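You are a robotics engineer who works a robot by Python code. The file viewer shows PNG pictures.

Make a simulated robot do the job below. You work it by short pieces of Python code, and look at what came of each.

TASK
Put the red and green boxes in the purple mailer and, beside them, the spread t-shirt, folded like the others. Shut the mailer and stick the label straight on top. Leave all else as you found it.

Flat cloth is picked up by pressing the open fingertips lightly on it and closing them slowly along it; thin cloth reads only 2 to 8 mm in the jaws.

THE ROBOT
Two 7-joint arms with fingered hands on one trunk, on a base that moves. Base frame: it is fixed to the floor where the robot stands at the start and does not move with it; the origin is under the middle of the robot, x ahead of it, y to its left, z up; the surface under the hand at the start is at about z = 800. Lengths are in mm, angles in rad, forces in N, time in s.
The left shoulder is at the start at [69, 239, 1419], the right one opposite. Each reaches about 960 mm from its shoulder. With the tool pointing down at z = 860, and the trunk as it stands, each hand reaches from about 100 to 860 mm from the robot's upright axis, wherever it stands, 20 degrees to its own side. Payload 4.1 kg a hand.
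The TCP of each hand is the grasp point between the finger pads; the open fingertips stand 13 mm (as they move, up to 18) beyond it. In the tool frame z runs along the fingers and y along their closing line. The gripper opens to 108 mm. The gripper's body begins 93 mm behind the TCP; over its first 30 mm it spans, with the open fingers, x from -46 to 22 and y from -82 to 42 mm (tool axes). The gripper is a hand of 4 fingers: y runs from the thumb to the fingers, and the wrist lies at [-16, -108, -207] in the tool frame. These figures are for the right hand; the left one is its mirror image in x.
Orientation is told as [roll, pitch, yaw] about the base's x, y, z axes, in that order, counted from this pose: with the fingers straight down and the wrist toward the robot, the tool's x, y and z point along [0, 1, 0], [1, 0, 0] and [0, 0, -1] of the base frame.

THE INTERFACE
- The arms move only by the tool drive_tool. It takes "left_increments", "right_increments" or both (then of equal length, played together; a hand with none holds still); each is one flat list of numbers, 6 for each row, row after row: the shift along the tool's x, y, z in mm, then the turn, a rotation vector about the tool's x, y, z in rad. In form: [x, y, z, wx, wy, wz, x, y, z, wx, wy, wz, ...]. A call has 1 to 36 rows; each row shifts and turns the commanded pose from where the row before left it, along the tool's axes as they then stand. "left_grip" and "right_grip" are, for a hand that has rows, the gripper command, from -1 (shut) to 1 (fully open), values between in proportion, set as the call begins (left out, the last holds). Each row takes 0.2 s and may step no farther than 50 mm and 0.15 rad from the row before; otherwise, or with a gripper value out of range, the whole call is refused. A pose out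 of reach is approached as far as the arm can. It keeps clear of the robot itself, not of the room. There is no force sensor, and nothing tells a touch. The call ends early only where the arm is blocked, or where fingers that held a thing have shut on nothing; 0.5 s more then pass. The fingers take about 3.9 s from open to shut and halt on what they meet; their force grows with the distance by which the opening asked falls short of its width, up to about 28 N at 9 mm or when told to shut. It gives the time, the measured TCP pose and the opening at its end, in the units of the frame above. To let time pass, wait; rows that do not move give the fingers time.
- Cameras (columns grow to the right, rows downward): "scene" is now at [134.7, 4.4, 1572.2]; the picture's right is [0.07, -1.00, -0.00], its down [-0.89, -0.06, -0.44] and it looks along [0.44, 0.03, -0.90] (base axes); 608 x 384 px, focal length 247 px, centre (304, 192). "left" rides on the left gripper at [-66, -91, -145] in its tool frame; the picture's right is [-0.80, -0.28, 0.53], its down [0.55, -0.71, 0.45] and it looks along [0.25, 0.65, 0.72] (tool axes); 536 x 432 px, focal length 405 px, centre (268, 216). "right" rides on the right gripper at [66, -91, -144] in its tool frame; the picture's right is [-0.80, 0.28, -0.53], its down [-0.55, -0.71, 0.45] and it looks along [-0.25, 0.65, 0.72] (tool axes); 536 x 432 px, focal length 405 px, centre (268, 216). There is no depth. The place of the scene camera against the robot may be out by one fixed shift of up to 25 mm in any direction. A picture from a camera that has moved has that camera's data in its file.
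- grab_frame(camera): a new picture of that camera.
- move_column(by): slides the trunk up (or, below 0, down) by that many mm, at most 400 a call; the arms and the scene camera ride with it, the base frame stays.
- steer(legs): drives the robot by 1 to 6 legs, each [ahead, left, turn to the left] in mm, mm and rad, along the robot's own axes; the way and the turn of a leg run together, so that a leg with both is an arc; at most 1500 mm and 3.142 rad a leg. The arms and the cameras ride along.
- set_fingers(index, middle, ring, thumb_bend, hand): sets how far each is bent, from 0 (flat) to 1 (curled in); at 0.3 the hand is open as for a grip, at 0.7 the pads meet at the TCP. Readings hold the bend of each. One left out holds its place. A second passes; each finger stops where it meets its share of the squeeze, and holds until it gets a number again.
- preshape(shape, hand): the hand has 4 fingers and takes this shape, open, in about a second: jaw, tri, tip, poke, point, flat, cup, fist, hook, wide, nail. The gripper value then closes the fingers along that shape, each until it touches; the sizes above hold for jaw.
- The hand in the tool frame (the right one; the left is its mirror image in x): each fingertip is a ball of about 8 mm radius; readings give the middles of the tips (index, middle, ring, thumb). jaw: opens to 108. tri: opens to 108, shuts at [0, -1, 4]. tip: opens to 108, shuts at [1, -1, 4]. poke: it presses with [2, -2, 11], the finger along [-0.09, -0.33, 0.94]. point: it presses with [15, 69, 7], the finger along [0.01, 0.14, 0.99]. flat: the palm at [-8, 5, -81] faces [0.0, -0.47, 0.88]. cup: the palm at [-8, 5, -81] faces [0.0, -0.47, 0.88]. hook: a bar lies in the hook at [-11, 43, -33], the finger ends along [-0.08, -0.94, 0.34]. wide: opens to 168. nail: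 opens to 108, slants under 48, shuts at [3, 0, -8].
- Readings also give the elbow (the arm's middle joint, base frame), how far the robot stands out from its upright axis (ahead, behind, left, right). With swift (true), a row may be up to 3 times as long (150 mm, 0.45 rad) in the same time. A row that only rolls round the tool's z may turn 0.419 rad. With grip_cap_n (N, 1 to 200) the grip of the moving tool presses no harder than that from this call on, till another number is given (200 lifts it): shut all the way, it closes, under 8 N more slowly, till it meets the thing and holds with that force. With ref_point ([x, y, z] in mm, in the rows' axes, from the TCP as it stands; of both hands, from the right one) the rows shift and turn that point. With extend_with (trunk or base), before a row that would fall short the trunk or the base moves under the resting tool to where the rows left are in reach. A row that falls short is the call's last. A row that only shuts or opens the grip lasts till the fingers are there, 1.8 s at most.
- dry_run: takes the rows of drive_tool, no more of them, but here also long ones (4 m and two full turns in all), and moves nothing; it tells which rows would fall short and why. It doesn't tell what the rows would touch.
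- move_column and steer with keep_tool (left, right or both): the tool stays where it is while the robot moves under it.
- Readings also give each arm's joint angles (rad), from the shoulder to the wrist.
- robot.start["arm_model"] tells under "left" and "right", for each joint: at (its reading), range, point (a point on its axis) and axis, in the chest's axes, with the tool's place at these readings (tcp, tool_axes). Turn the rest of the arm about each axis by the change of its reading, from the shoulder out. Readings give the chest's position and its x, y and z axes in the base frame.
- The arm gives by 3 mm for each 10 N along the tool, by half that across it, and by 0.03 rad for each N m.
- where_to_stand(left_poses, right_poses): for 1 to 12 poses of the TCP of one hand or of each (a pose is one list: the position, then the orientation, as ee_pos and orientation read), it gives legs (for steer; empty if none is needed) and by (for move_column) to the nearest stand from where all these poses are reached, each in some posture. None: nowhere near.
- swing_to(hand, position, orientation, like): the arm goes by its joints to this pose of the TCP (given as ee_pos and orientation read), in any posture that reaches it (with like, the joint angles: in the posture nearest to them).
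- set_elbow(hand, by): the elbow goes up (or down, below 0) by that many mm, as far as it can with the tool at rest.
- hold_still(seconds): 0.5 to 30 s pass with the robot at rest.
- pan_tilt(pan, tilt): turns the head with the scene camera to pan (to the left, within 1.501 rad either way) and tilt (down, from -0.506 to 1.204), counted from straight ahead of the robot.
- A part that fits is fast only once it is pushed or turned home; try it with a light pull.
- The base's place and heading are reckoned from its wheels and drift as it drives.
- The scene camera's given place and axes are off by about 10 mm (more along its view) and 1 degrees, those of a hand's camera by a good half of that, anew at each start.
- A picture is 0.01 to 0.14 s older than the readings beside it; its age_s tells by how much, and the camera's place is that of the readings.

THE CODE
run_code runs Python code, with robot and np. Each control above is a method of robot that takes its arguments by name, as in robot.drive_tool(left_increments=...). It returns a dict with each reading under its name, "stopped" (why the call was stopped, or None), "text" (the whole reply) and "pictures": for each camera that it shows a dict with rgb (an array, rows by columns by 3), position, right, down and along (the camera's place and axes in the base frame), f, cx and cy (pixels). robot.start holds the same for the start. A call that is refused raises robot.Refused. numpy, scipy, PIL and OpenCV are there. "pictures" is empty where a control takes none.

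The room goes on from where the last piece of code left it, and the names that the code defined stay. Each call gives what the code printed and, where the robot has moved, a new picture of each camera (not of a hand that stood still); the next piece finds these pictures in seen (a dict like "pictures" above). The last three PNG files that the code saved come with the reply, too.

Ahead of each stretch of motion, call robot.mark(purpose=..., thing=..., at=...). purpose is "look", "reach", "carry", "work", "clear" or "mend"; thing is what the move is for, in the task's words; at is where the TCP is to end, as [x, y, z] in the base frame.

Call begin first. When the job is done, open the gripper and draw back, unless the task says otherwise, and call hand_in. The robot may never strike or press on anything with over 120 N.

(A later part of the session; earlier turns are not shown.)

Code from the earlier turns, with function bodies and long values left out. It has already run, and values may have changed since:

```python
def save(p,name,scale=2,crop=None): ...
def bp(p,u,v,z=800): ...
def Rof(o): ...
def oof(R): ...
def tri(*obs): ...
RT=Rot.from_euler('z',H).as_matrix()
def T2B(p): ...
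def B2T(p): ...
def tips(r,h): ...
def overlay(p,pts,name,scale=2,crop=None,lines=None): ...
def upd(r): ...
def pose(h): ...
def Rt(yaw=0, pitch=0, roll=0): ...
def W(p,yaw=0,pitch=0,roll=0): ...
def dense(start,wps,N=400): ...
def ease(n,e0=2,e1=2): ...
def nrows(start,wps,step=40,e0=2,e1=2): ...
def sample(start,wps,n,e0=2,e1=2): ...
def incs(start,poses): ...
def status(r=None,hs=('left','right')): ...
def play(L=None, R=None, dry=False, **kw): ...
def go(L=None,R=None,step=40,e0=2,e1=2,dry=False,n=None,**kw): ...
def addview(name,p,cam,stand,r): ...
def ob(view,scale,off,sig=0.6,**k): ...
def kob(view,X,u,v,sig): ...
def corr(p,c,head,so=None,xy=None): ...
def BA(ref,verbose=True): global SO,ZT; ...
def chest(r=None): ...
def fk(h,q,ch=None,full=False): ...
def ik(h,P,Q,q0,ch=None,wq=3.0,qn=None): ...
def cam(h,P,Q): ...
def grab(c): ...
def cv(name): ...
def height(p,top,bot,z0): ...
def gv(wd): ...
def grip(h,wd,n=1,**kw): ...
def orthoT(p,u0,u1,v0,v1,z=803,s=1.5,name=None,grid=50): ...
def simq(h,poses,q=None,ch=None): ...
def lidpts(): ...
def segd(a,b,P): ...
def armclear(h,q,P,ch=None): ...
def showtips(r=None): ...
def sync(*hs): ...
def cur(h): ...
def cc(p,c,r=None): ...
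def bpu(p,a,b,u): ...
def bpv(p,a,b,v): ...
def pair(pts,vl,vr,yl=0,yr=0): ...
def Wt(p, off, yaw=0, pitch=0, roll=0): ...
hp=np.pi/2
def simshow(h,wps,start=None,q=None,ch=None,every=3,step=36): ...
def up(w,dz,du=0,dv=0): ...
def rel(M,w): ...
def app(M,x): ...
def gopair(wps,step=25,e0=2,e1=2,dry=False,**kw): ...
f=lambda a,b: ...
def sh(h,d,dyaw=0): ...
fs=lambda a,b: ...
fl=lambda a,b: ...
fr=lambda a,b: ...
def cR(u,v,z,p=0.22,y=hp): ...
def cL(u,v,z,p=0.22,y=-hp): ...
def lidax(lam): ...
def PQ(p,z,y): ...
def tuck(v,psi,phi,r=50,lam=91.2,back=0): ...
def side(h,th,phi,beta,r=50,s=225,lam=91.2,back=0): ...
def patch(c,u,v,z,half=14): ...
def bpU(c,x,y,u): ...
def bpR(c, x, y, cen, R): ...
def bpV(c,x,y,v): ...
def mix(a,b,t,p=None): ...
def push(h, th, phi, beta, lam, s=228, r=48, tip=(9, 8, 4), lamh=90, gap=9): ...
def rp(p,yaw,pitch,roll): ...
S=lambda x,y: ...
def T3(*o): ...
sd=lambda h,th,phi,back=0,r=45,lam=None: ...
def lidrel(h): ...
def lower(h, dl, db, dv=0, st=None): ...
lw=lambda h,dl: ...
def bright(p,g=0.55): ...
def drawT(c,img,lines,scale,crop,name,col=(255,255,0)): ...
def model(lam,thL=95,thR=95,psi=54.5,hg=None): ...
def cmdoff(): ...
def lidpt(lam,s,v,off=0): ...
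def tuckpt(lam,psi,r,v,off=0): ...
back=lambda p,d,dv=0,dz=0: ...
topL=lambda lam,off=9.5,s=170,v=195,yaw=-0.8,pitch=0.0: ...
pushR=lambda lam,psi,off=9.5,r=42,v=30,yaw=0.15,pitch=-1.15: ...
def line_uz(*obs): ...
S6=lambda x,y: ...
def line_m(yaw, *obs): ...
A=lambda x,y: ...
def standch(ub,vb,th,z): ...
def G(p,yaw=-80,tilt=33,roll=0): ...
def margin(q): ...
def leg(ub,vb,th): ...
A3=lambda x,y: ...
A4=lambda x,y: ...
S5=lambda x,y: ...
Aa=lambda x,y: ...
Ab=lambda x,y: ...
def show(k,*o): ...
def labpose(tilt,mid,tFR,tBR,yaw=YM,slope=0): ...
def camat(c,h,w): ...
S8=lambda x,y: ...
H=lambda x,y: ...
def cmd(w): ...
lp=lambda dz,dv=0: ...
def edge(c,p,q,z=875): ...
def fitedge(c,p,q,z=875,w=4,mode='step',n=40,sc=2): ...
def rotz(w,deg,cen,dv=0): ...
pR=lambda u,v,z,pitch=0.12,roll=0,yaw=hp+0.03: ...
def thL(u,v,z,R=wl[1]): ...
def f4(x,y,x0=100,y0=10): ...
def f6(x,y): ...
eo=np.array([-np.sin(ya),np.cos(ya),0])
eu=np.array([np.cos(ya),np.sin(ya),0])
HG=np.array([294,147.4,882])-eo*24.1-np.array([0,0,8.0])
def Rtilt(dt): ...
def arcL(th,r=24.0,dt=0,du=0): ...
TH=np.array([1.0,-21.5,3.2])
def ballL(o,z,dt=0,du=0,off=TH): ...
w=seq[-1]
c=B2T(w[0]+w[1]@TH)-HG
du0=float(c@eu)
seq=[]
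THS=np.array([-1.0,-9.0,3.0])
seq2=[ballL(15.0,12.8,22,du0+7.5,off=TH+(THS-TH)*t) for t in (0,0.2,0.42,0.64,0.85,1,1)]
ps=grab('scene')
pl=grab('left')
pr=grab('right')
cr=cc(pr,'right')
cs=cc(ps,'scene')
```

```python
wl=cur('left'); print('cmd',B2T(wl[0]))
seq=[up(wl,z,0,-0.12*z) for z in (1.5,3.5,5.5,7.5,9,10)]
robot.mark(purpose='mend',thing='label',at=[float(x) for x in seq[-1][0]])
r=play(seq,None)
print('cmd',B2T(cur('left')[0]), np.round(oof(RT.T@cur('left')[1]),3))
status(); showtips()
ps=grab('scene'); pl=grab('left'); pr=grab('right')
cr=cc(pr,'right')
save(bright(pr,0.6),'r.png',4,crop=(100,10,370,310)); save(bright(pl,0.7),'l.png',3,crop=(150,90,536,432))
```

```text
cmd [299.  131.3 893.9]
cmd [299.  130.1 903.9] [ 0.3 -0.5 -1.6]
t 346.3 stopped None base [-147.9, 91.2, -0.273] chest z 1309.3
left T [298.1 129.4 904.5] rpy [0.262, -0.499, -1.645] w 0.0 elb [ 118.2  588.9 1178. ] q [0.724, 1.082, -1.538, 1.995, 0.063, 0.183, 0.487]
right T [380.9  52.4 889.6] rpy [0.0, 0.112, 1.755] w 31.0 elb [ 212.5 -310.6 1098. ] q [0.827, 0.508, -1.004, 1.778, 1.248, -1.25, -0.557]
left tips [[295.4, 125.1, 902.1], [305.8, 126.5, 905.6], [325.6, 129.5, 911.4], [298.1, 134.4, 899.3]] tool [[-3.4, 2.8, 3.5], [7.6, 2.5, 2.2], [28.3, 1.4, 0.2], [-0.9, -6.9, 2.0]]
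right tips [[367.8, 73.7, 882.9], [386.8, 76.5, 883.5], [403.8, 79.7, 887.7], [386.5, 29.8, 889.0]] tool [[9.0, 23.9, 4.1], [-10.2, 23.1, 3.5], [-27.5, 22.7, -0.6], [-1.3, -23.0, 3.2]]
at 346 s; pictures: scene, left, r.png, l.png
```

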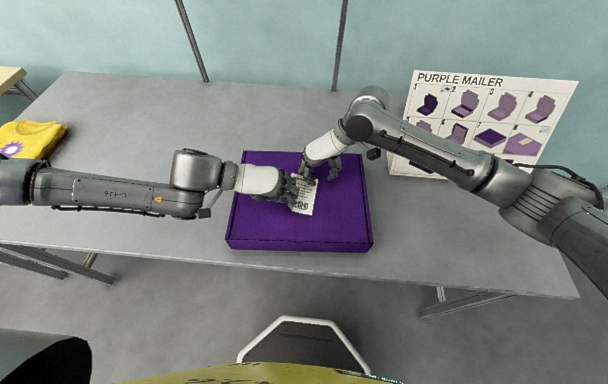

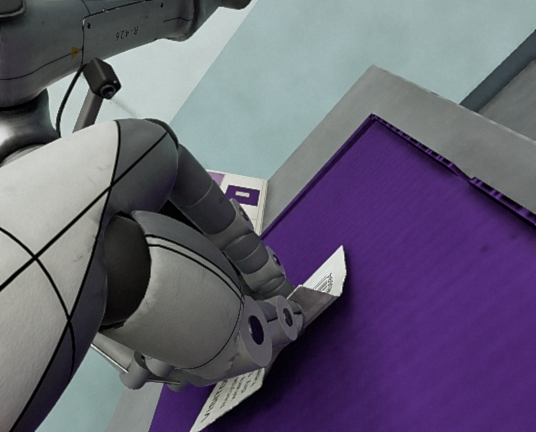

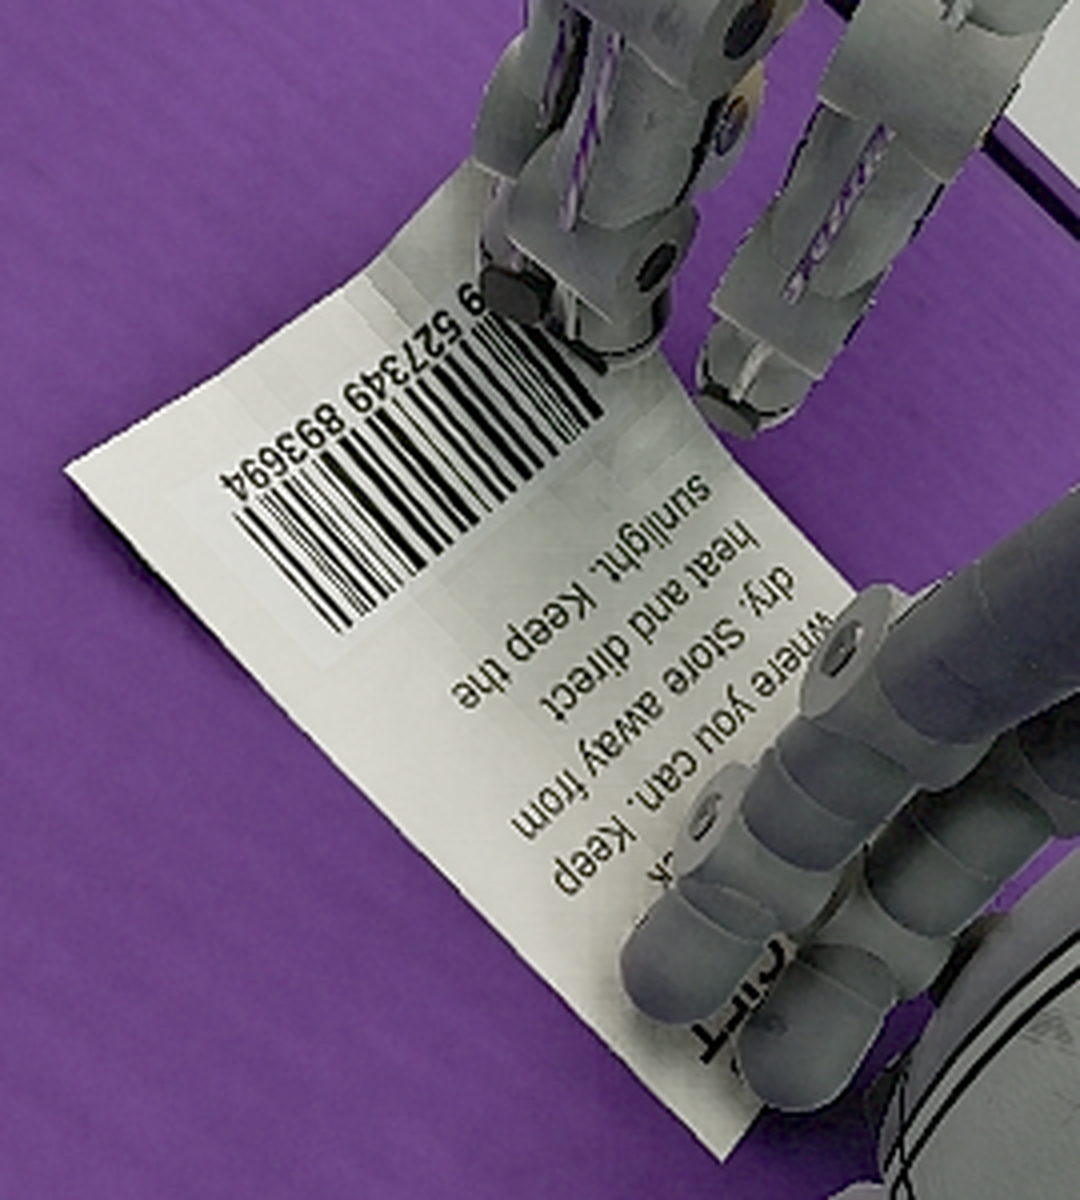

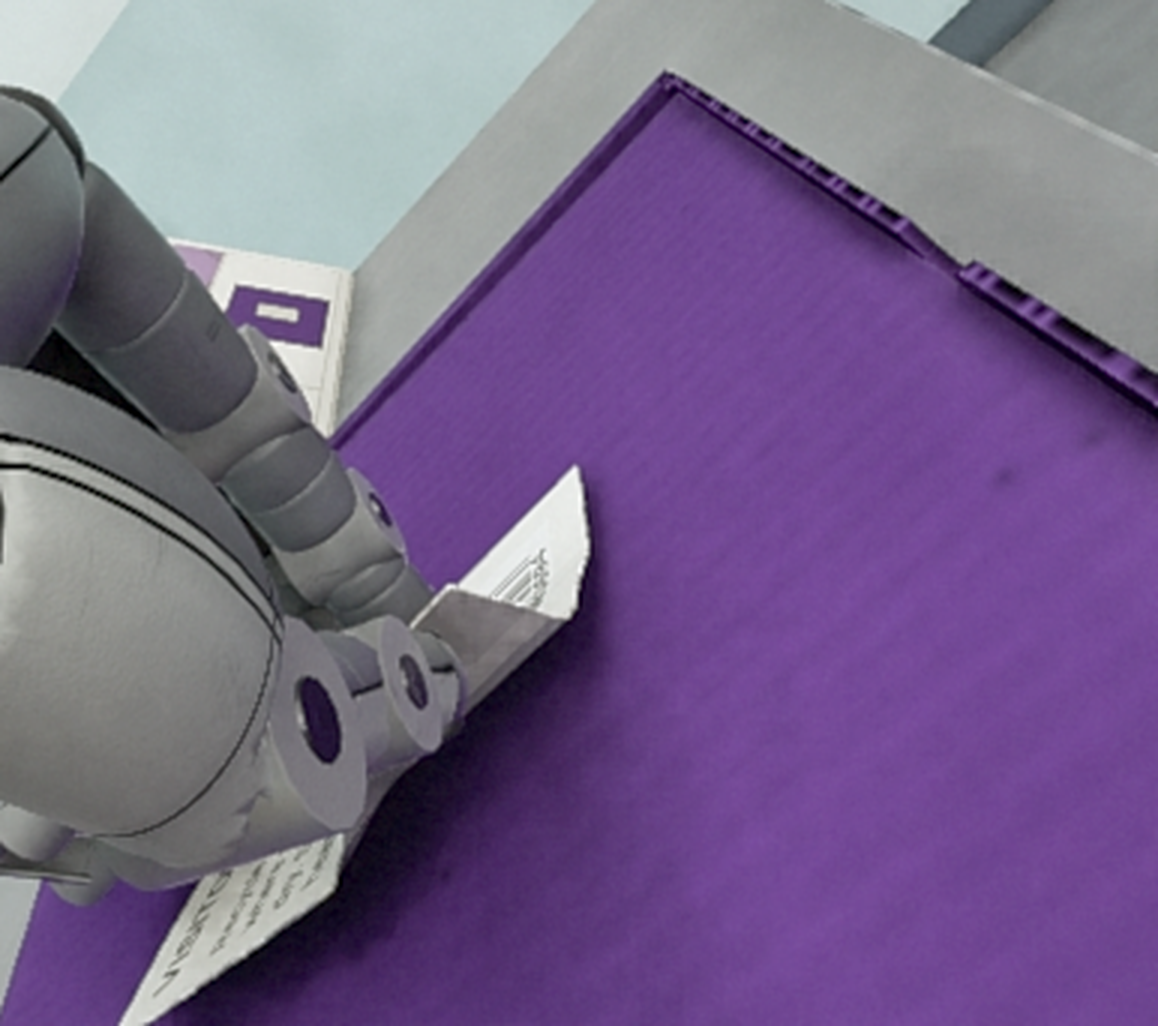

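```python
YR=hp+0.075
a=pR(377,72,889,yaw=1.73); b=pR(375,48,889,yaw=1.67); c=pR(374,42,880.5,yaw=YR)
robot.mark(purpose='mend',thing='mailer',at=[float(x) for x in c[0]])
r=go(None,[a,b,c],step=12,e0=1,e1=1)
status(); showtips()
ps=grab('scene'); pl=grab('left'); pr=grab('right')
cr=cc(pr,'right'); cs=cc(ps,'scene')
save(bright(pr,0.6),'r.png',4,crop=(100,0,400,290)); save(bright(pl,0.7),'l.png',4,crop=(170,220,400,432))
```

```text
t 347.8 stopped None base [-147.9, 91.2, -0.273] chest z 1309.4
left T [298.3 129.9 904.2] rpy [0.262, -0.499, -1.643] w 0.4 elb [ 117.3  588.6 1178. ] q [0.723, 1.082, -1.536, 1.995, 0.063, 0.183, 0.487]
right T [375.8  20.6 889.1] rpy [0.002, 0.113, 1.644] w 30.2 elb [ 193.9 -340.6 1094. ] q [0.77, 0.579, -0.977, 1.859, 1.197, -1.234, -0.459]
left tips [[295.4, 122.8, 903.7], [307.4, 126.2, 904.8], [325.7, 130.1, 911.1], [296.3, 132.8, 901.2]] tool [[-3.3, 6.1, 3.2], [8.8, 2.9, 3.3], [28.3, 1.4, 0.2], [-2.4, -3.9, 0.7]]
right tips [[365.7, 43.2, 882.3], [384.3, 43.8, 883.0], [401.6, 45.2, 887.1], [378.8, -2.5, 888.5]] tool [[8.4, 23.9, 4.1], [-10.2, 23.1, 3.5], [-27.5, 22.7, -0.6], [-1.3, -23.0, 3.2]]
at 348 s; pictures: scene, right, r.png, l.png
```

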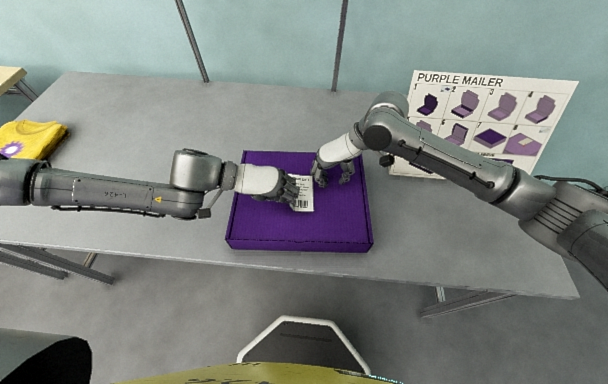

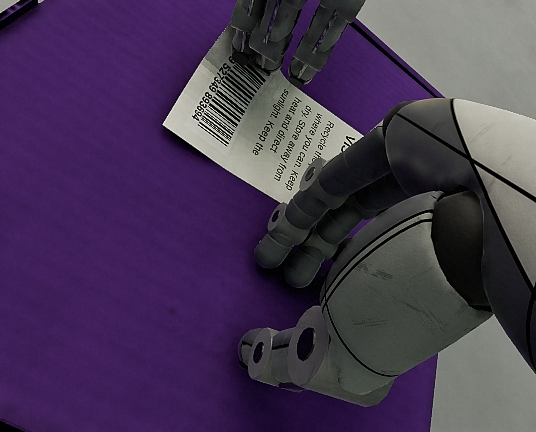

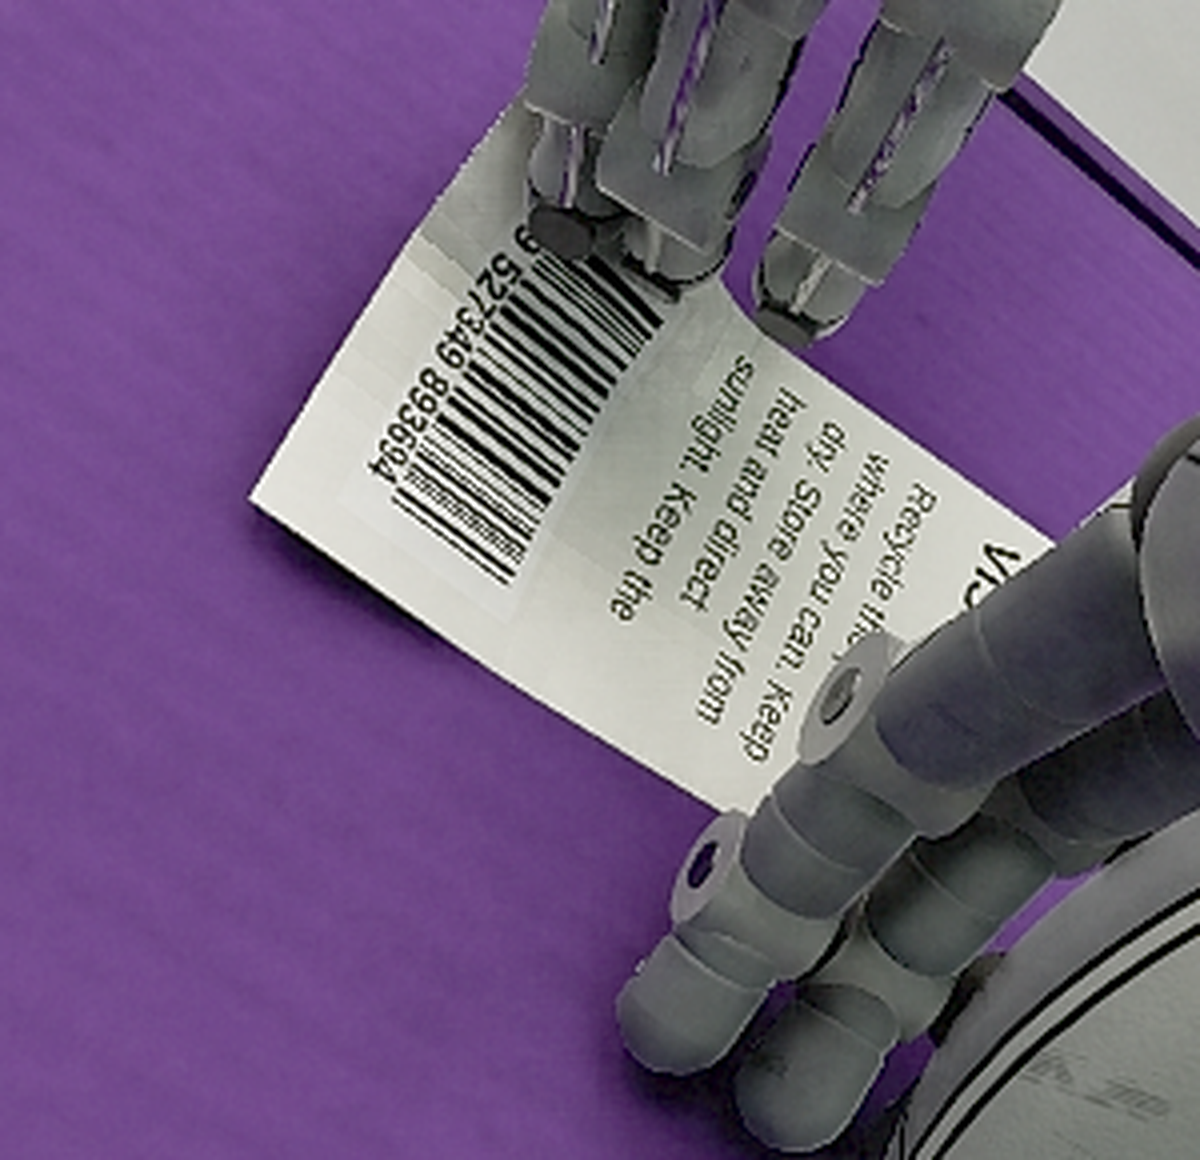

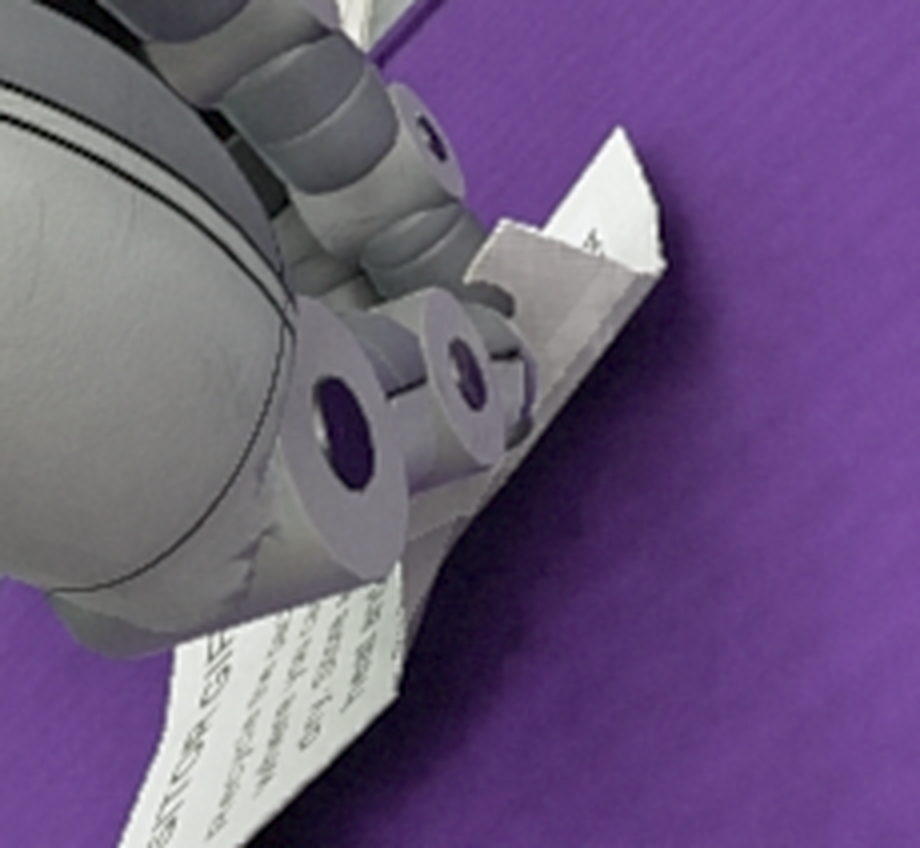

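```python
def g4(x,y): return (2*(100+x/4),2*(y/4))
print('right edge front',fitedge(cr,g4(258,503),g4(400,600),875))
print('right edge mid',fitedge(cr,g4(470,645),g4(715,808),875))
for z in (874,878,882): print(z,'FR',B2T(bp(cr,*H(*g4(248,497)),z)))
print('back',fitedge(cs,f6(260,92),f6(570,104),875,w=3))
print('right',fitedge(cs,f6(955,250),f6(1008,650),875,w=3))
print('front bottom',fitedge(cs,f6(175,672),f6(960,715),802,w=3))
save(bright(ps,0.7),'s.png',10,crop=(260,150,360,230))
save(bright(pl,0.7),'l.png',2)
```

```text
right edge front (array([299.1,  70.6]), 3.81, 0.03)
right edge mid (array([339.2,  74.4]), 8.27, 0.07)
874 FR [287.3  70.8 874. ]
878 FR [287.9  67.7 878. ]
882 FR [288.5  64.6 882. ]
back (array([480.1, 203.1]), 4.22, 0.47)
right (array([309.2, -74.8]), 4.06, 0.68)
front bottom (array([203.5,  95.5]), 4.28, 0.28)
at 348 s; pictures: s.png, l.png
```

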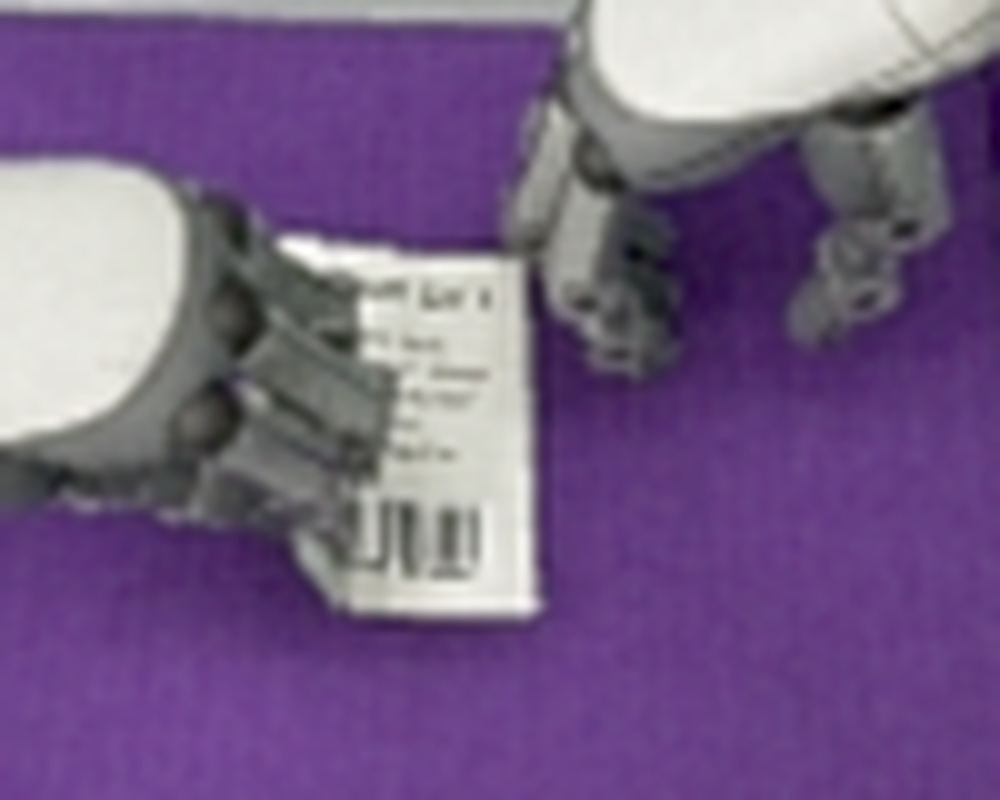

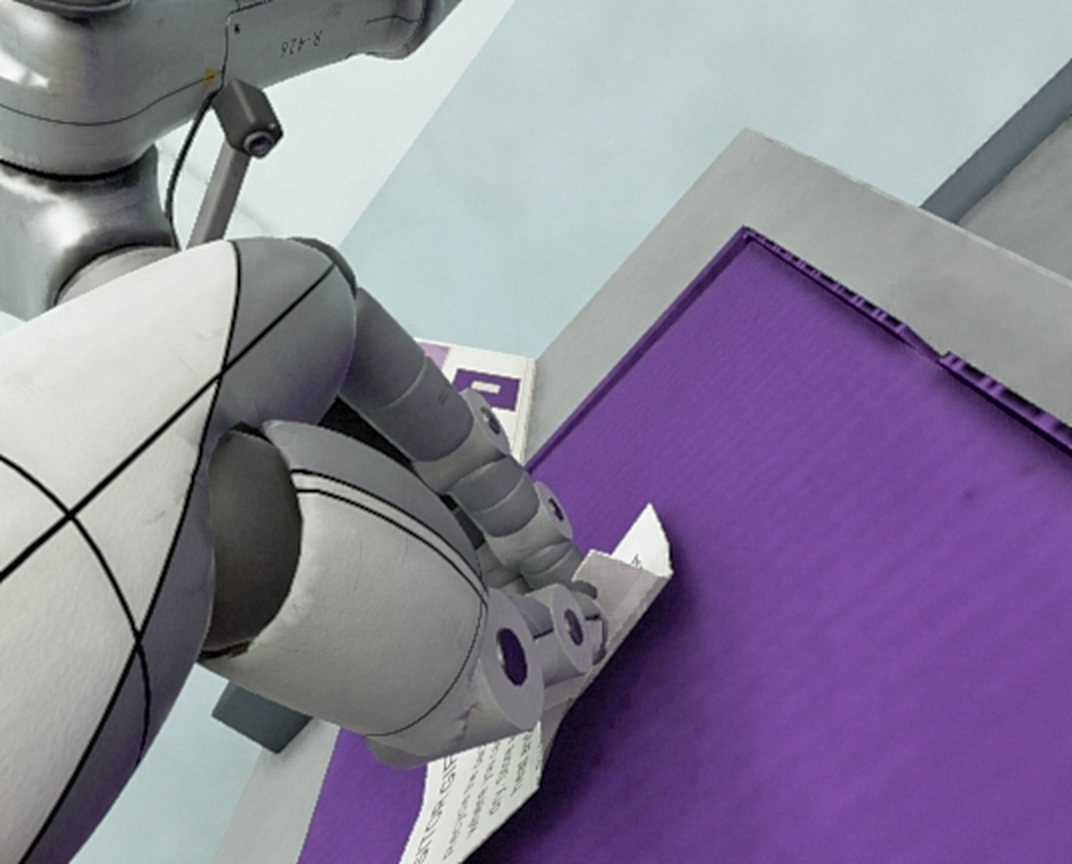

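```python
cl=cc(pl,'left')
def l4(x,y): return (170+x/4-0.375,220+y/4-0.375)
def r4(x,y): return (100+x/4-0.375,y/4-0.375)
def s10(x,y): return (260+x/10-0.45,150+y/10-0.45)
for k,obs in dict(FR=[(cl,*l4(620,126)),(cr,*r4(248,497)),(cs,*s10(545,615))],
                  HF=[(cl,*l4(665,266)),(cr,*r4(413,234))],
                  FL=[(cl,*l4(502,220)),(cr,*r4(527,93))],
                  ML=[(cl,*l4(398,692)),(cr,*r4(800,352))]).items():
    X,e=tri(*obs); print(k,B2T(X),e)
C={k:B2T(bp(cs,*H(*f6(*p)),875)) for k,p in dict(BL=(232,92),BR=(943,114),FL=(125,622),FR=(1015,650)).items()}
print(C, np.mean(list(C.values()),0))
print('BR label',B2T(bp(cs,*s10(523,258),875)),'FR',B2T(bp(cs,*s10(545,615),877)))
save(bright(pl,0.7),'l.png',10,crop=(255,240,355,350))
```

```text
FR [287.1  66.8 878.1] [0.2, 2.2, 0.4]
HF [279.7 116.3 883.1] [2.1, 1.9]
FL [282.6 125.1 906.1] [0.9, 0.8]
ML [330.5 148.3 884. ] [7.3, 5.4]
{'BL': array([473.3, 295.3, 875. ]), 'BR': array([498.3, -62.5, 875. ]), 'FL': array([190.6, 272.6, 875. ]), 'FR': array([216.1, -83.8, 875. ])} [344.6 105.4 875. ]
BR label [401.2  81.3 875. ] FR [286.6  66.2 877. ]
at 348 s; pictures: l.png
```

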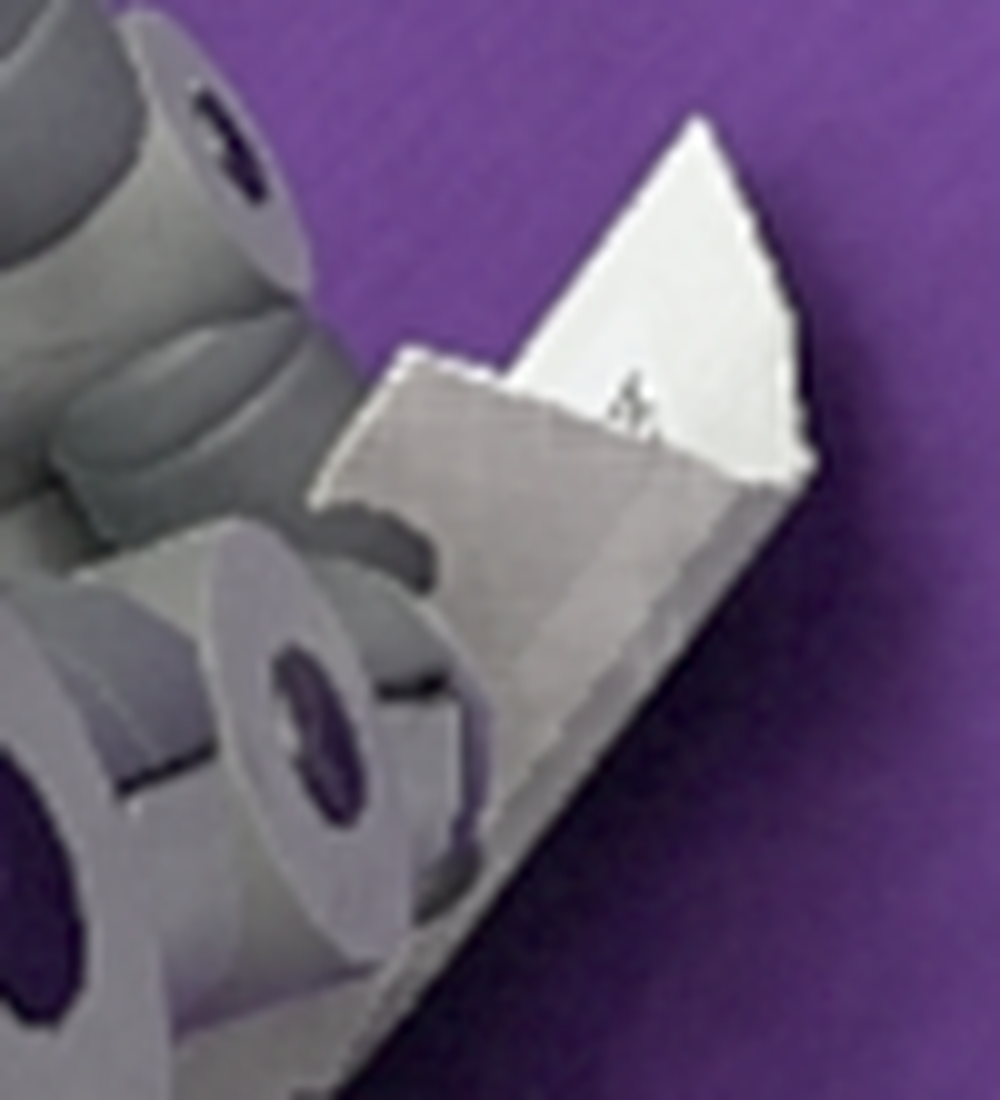

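```python
wl=cur('left')
tL=up(wl,-3,5,-14)
a=pR(375,43,890,yaw=YR); b=pR(380,56,895,yaw=YR); c=pR(384,68,894,yaw=YR)
robot.mark(purpose='carry',thing='label',at=[float(x) for x in tL[0]])
r=go([tL],[a,b,c],n=7,e0=2,e1=2,left_grip=-1,grip_cap_n=6)
status(); showtips()
ps=grab('scene'); pl=grab('left'); pr=grab('right')
cr=cc(pr,'right'); cs=cc(ps,'scene'); cl=cc(pl,'left')
save(bright(pr,0.6),'r.png',4,crop=(90,20,390,320)); save(bright(pl,0.7),'l.png',4,crop=(170,220,400,432)); save(bright(ps,0.7),'s.png',10,crop=(260,150,360,230))
```

```text
t 349.7 stopped None base [-147.9, 91.1, -0.273] chest z 1309.3
left T [303.8 115.6 901.2] rpy [0.262, -0.499, -1.643] w 0.0 elb [ 126.2  578.6 1171. ] q [0.735, 1.044, -1.538, 1.979, 0.065, 0.161, 0.492]
right T [386.   46.2 900.7] rpy [0.003, 0.119, 1.645] w 29.9 elb [ 209.3 -317.7 1099. ] q [0.819, 0.525, -0.984, 1.815, 1.199, -1.251, -0.431]
left tips [[296.4, 107.9, 898.6], [313.9, 109.8, 902.3], [331.3, 117.4, 907.9], [303.8, 121.2, 893.8]] tool [[-8.2, 6.0, 4.2], [9.8, 5.0, 4.1], [28.4, -0.1, -0.3], [-1.3, -8.4, 3.6]]
right tips [[375.7, 67.9, 894.2], [394.4, 69.4, 894.5], [411.7, 70.8, 898.5], [389.0, 23.2, 900.2]] tool [[8.6, 23.0, 3.8], [-10.2, 23.1, 3.5], [-27.5, 22.7, -0.6], [-1.3, -23.0, 3.2]]
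at 350 s; pictures: scene, right, left, r.png, l.png, s.png
```

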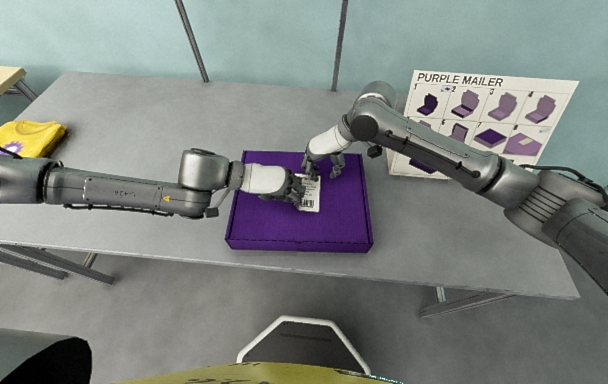

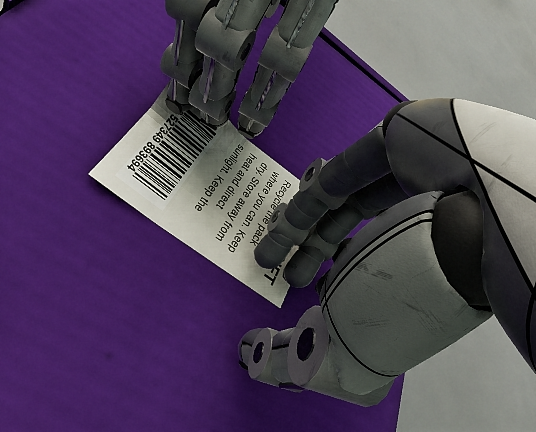

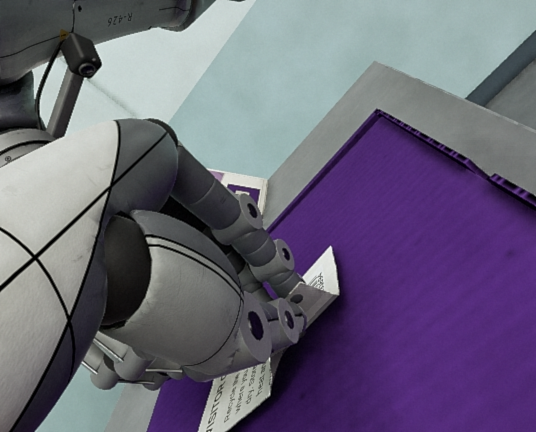

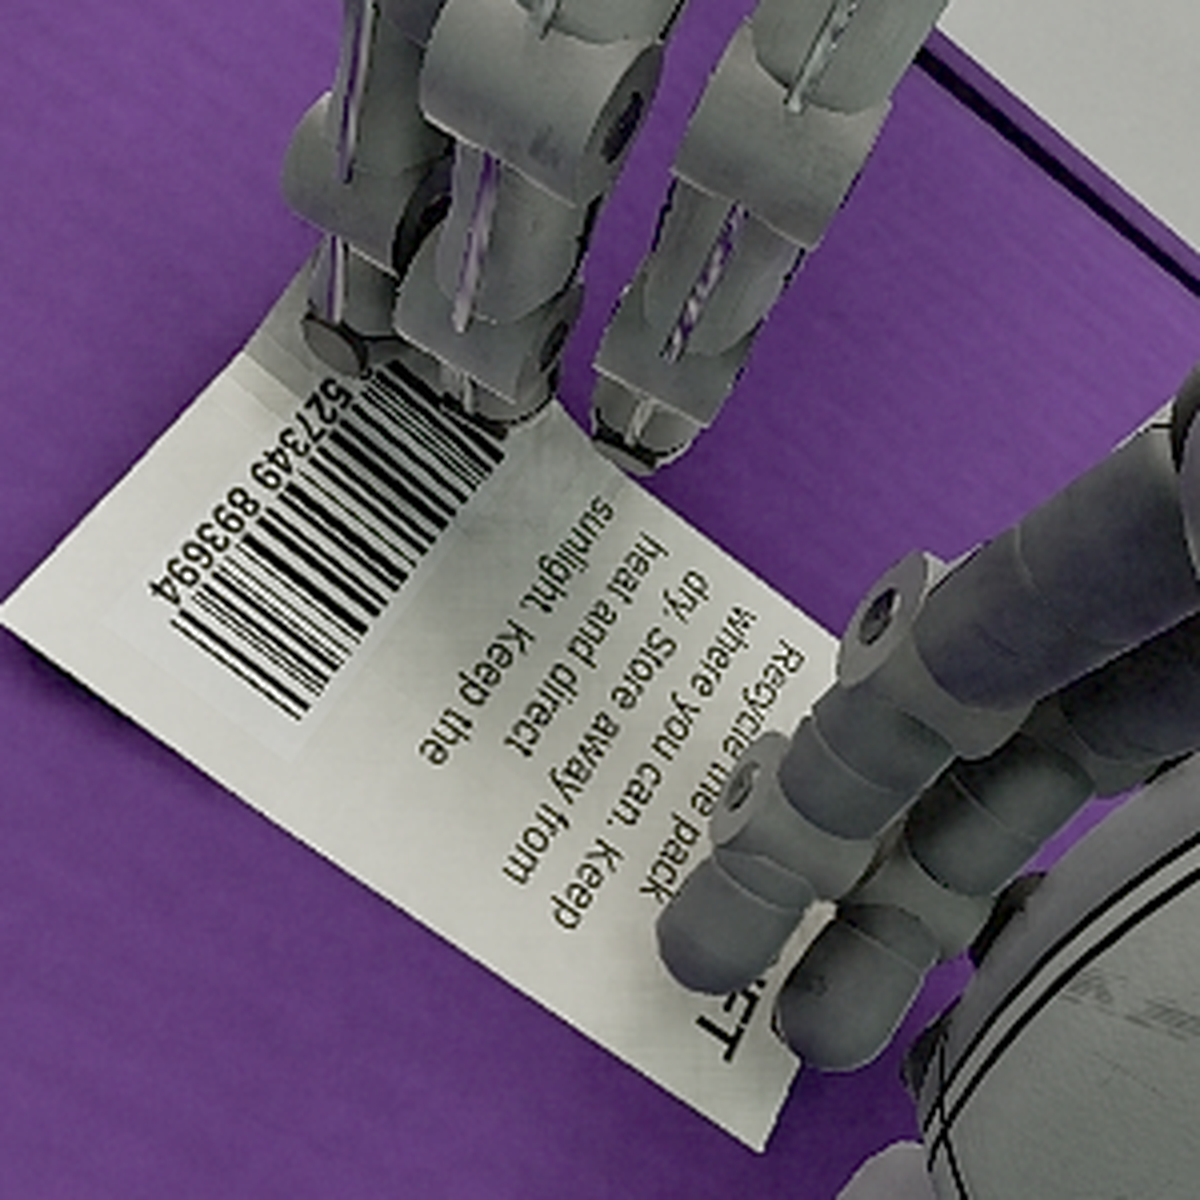

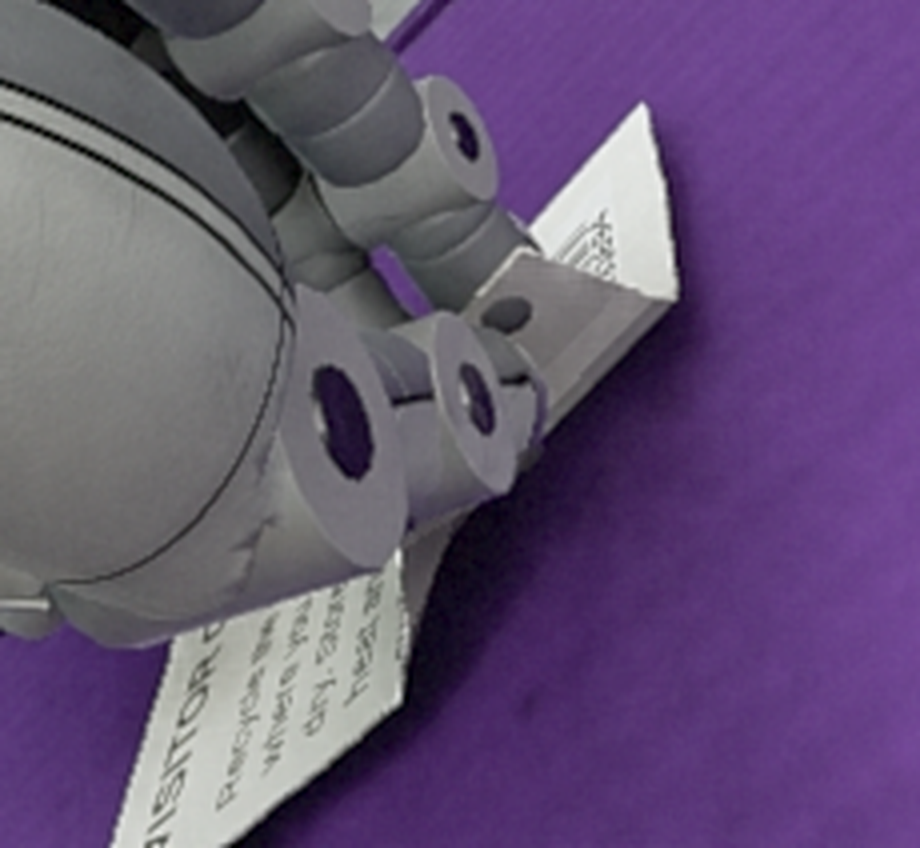

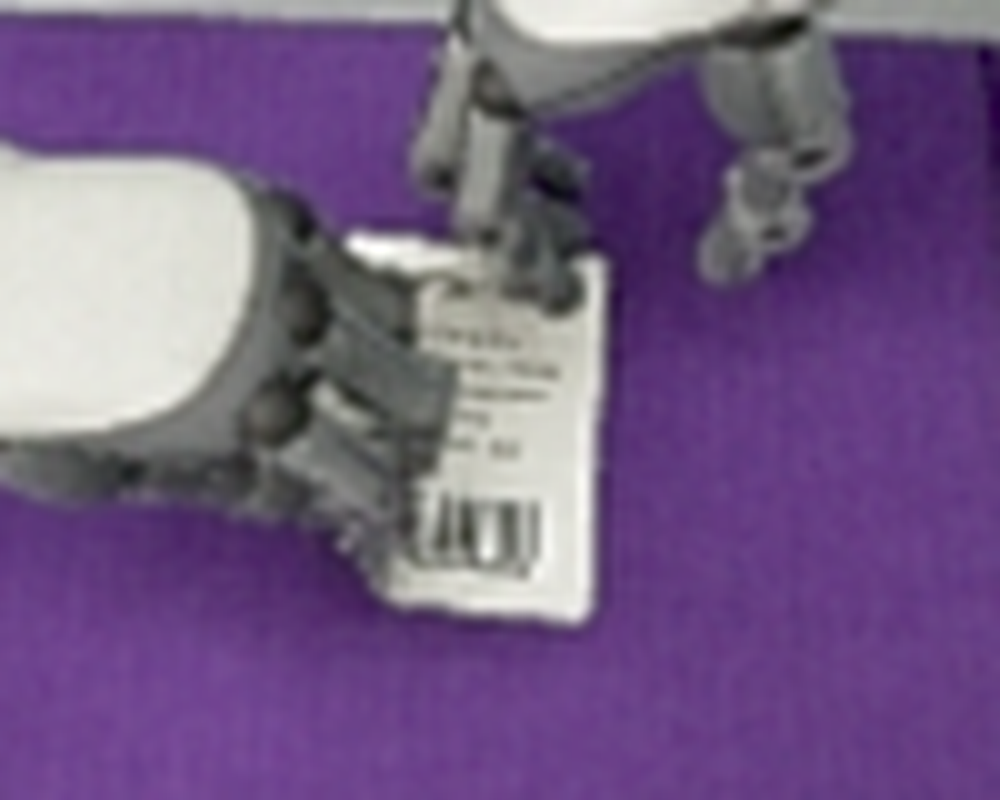

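```python
def g4(x,y): return (2*(90+x/4),2*(20+y/4))
def r4(x,y): return (90+x/4-0.375,20+y/4-0.375)
print('right edge front',fitedge(cr,g4(5,627),g4(140,720),875))
print('right edge rest',fitedge(cr,g4(230,785),g4(752,1146),875))
for k,obs in dict(FR=[(cl,*l4(642,101)),(cr,*r4(-5,620))],
                  HF=[(cl,*l4(679,299)),(cr,*r4(240,352))]).items():
    X,e=tri(*obs); print(k,B2T(X),e)
print('BR',B2T(bp(cr,*r4(762,1153),875)),B2T(bp(cs,*s10(608,258),875)))
print('mailer back (right cam)',fitedge(cr,(806,760),(798,860),875,w=6))
print('back',fitedge(cs,f6(260,92),f6(570,104),875,w=3))
print('front bottom',fitedge(cs,f6(175,672),f6(960,715),802,w=3))
print('label right (scene)',fitedge(cs,(2*320.7,2*178),(2*319.3,2*210),875,w=2))
```

```text
right edge front (array([298. ,  55.6]), -0.65, 0.02)
right edge rest (array([358.1,  56.3]), 1.54, 0.03)
FR [287.3  54.7 876.3] [1.2, 1.7]
HF [285.4 105.8 877.4] [1.3, 1.3]
BR [400.6  57.6 875. ] [404.  57. 875.]
mailer back (right cam) (array([489.1,  52.5]), 4.44, 0.09)
back (array([480.2, 202.7]), 4.24, 0.46)
front bottom (array([203.6,  95.3]), 4.29, 0.3)
label right (scene) (array([342.9,  56.2]), 1.35, 0.4)
at 350 s; pictures: none, as the robot has not moved
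```

```python
wl=cur('left')
tL=rotz(up(wl,-3.0,1.5,-1),2.7,[304.5,105,875])
robot.mark(purpose='carry',thing='label',at=[float(x) for x in tL[0]])
r=go([tL],None,n=4,e0=1,e1=1)
status(); showtips()
ps=grab('scene'); pl=grab('left'); pr=grab('right')
cr=cc(pr,'right'); cs=cc(ps,'scene'); cl=cc(pl,'left')
save(bright(pr,0.6),'r.png',4,crop=(80,20,380,320)); save(bright(pl,0.7),'l.png',4,crop=(170,220,400,432))
```

```text
t 351.0 stopped None base [-147.9, 91.1, -0.273] chest z 1309.3
left T [304.6 114.5 899.3] rpy [0.265, -0.499, -1.599] w 0.0 elb [ 115.5  579.8 1158. ] q [0.681, 1.035, -1.485, 1.995, 0.063, 0.108, 0.483]
right T [385.7  45.9 900.7] rpy [0.003, 0.119, 1.645] w 29.9 elb [ 209.3 -317.7 1099. ] q [0.819, 0.525, -0.984, 1.815, 1.199, -1.25, -0.433]
left tips [[297.6, 106.5, 896.7], [315.6, 110.1, 900.4], [332.0, 117.5, 906.0], [304.4, 120.1, 891.9]] tool [[-8.2, 6.0, 4.2], [10.5, 4.1, 3.9], [28.4, -0.1, -0.3], [-1.3, -8.4, 3.6]]
right tips [[375.5, 67.6, 894.2], [394.2, 69.2, 894.5], [411.5, 70.5, 898.5], [388.7, 22.9, 900.2]] tool [[8.6, 23.0, 3.8], [-10.2, 23.1, 3.5], [-27.5, 22.7, -0.6], [-1.3, -23.0, 3.2]]
at 351 s; pictures: scene, r.png, l.png
```

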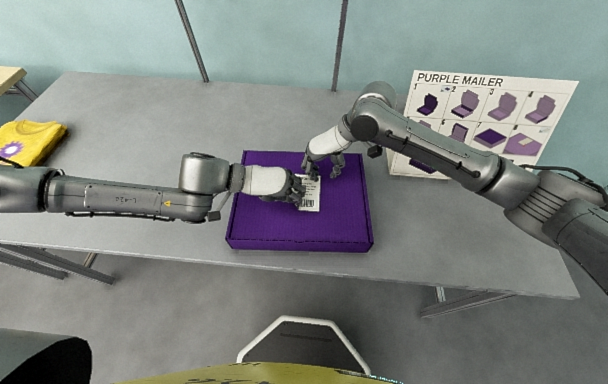

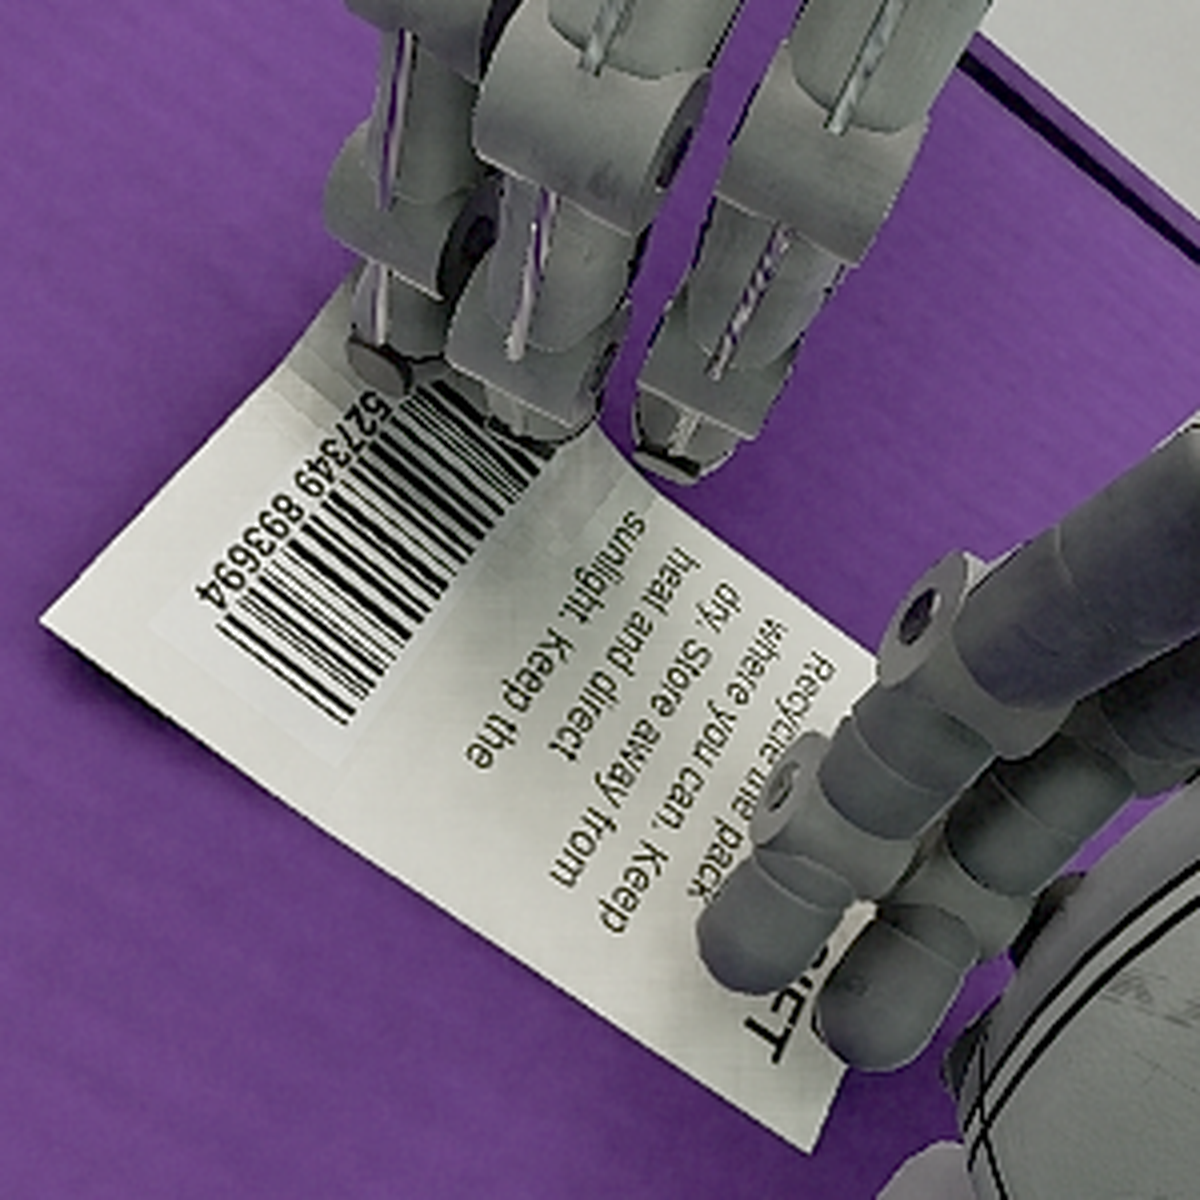

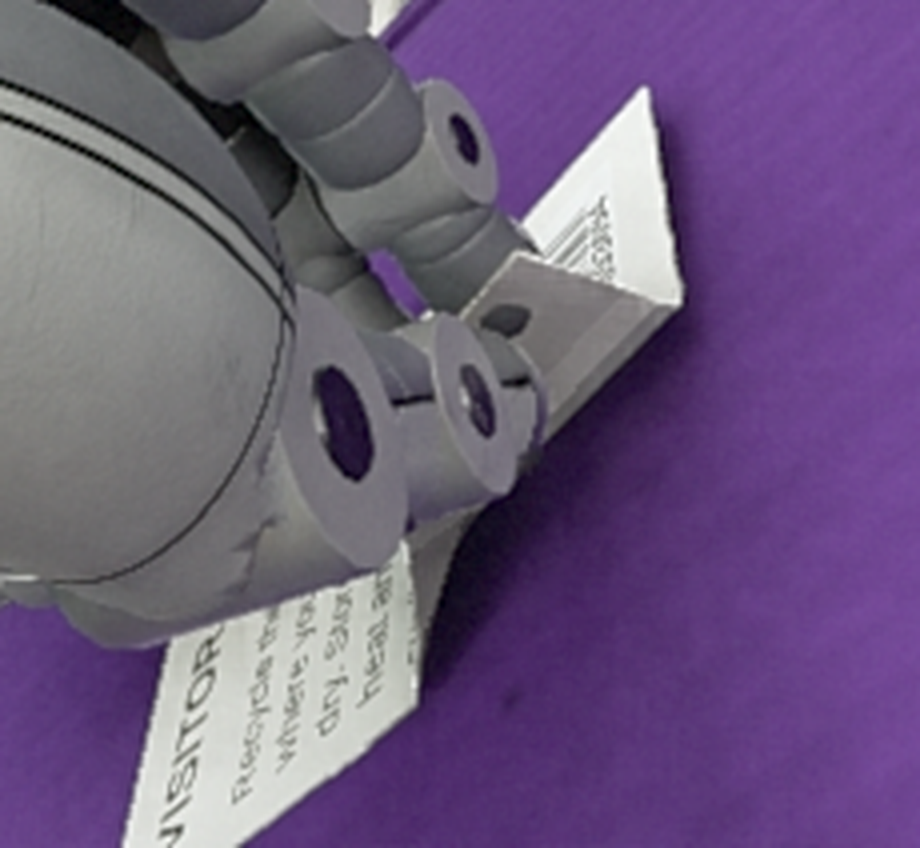

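```python
def g4(x,y): return (2*(80+x/4),2*(20+y/4))
def r4(x,y): return (80+x/4-0.375,20+y/4-0.375)
print('right edge front',fitedge(cr,g4(48,630),g4(185,724),875))
print('right edge rest',fitedge(cr,g4(275,788),g4(800,1147),875))
for k,obs in dict(FR=[(cl,*l4(646,86)),(cr,*r4(39,623))],
                  HF=[(cl,*l4(683,302)),(cr,*r4(275,368))]).items():
    X,e=tri(*obs); print(k,B2T(X),e)
print('BR',B2T(bp(cr,*r4(810,1154),875)))
print('front edge',fitedge(cr,g4(46,615),g4(240,402),875.5))
print('mailer back (right cam)',fitedge(cr,(806,760),(798,860),875,w=6))
print('back',fitedge(cs,f6(260,92),f6(570,104),875,w=3))
print('label right (scene)',fitedge(cs,(2*320.7,2*178),(2*319.3,2*210),875,w=2))
print(B2T(cur('left')[0]))
```

```text
right edge front (array([298.4,  55.4]), -0.95, 0.03)
right edge rest (array([358.7,  56.3]), 2.02, 0.04)
FR [287.9  54.2 876.7] [0.9, 1.3]
HF [286.1 104.5 875.5] [0.7, 0.7]
BR [401.4  57.9 875. ]
front edge (array([287.3,  75.8]), 1.61, 0.03)
mailer back (right cam) (array([489.9,  52.7]), 4.32, 0.09)
back (array([480.9, 202.9]), 4.25, 0.51)
label right (scene) (array([342.7,  56.1]), 1.45, 0.3)
[305.  115.1 897.9]
at 351 s; pictures: none, as the robot has not moved
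```

```python
wl=cur('left')
tL=up(wl,8.0,0,-1)
robot.mark(purpose='mend',thing='label',at=[float(x) for x in tL[0]])
r=go([tL],None,n=4,e0=1,e1=1)
status(); showtips()
ps=grab('scene'); pl=grab('left'); pr=grab('right')
cr=cc(pr,'right'); cs=cc(ps,'scene'); cl=cc(pl,'left')
save(bright(pr,0.6),'r.png',4,crop=(80,20,380,320)); save(bright(pl,0.7),'l.png',4,crop=(170,220,400,432))
```

```text
t 352.3 stopped None base [-147.9, 91.1, -0.273] chest z 1309.3
left T [305.2 113.9 906.5] rpy [0.265, -0.499, -1.599] w 0.0 elb [ 117.2  581.3 1163. ] q [0.693, 1.045, -1.487, 2.012, 0.065, 0.098, 0.494]
right T [385.9  45.9 900.6] rpy [0.003, 0.119, 1.645] w 29.9 elb [ 209.6 -318.6 1099. ] q [0.819, 0.525, -0.984, 1.815, 1.199, -1.251, -0.433]
left tips [[298.5, 107.2, 904.3], [316.2, 109.5, 907.6], [332.6, 116.9, 913.2], [305.0, 119.5, 899.1]] tool [[-7.6, 5.0, 3.3], [10.5, 4.1, 3.9], [28.4, -0.1, -0.3], [-1.3, -8.4, 3.6]]
right tips [[375.7, 67.6, 894.1], [394.4, 69.1, 894.4], [411.7, 70.5, 898.4], [388.9, 22.8, 900.1]] tool [[8.6, 23.0, 3.8], [-10.2, 23.1, 3.5], [-27.5, 22.7, -0.6], [-1.3, -23.0, 3.2]]
at 352 s; pictures: scene, left, r.png, l.png
```

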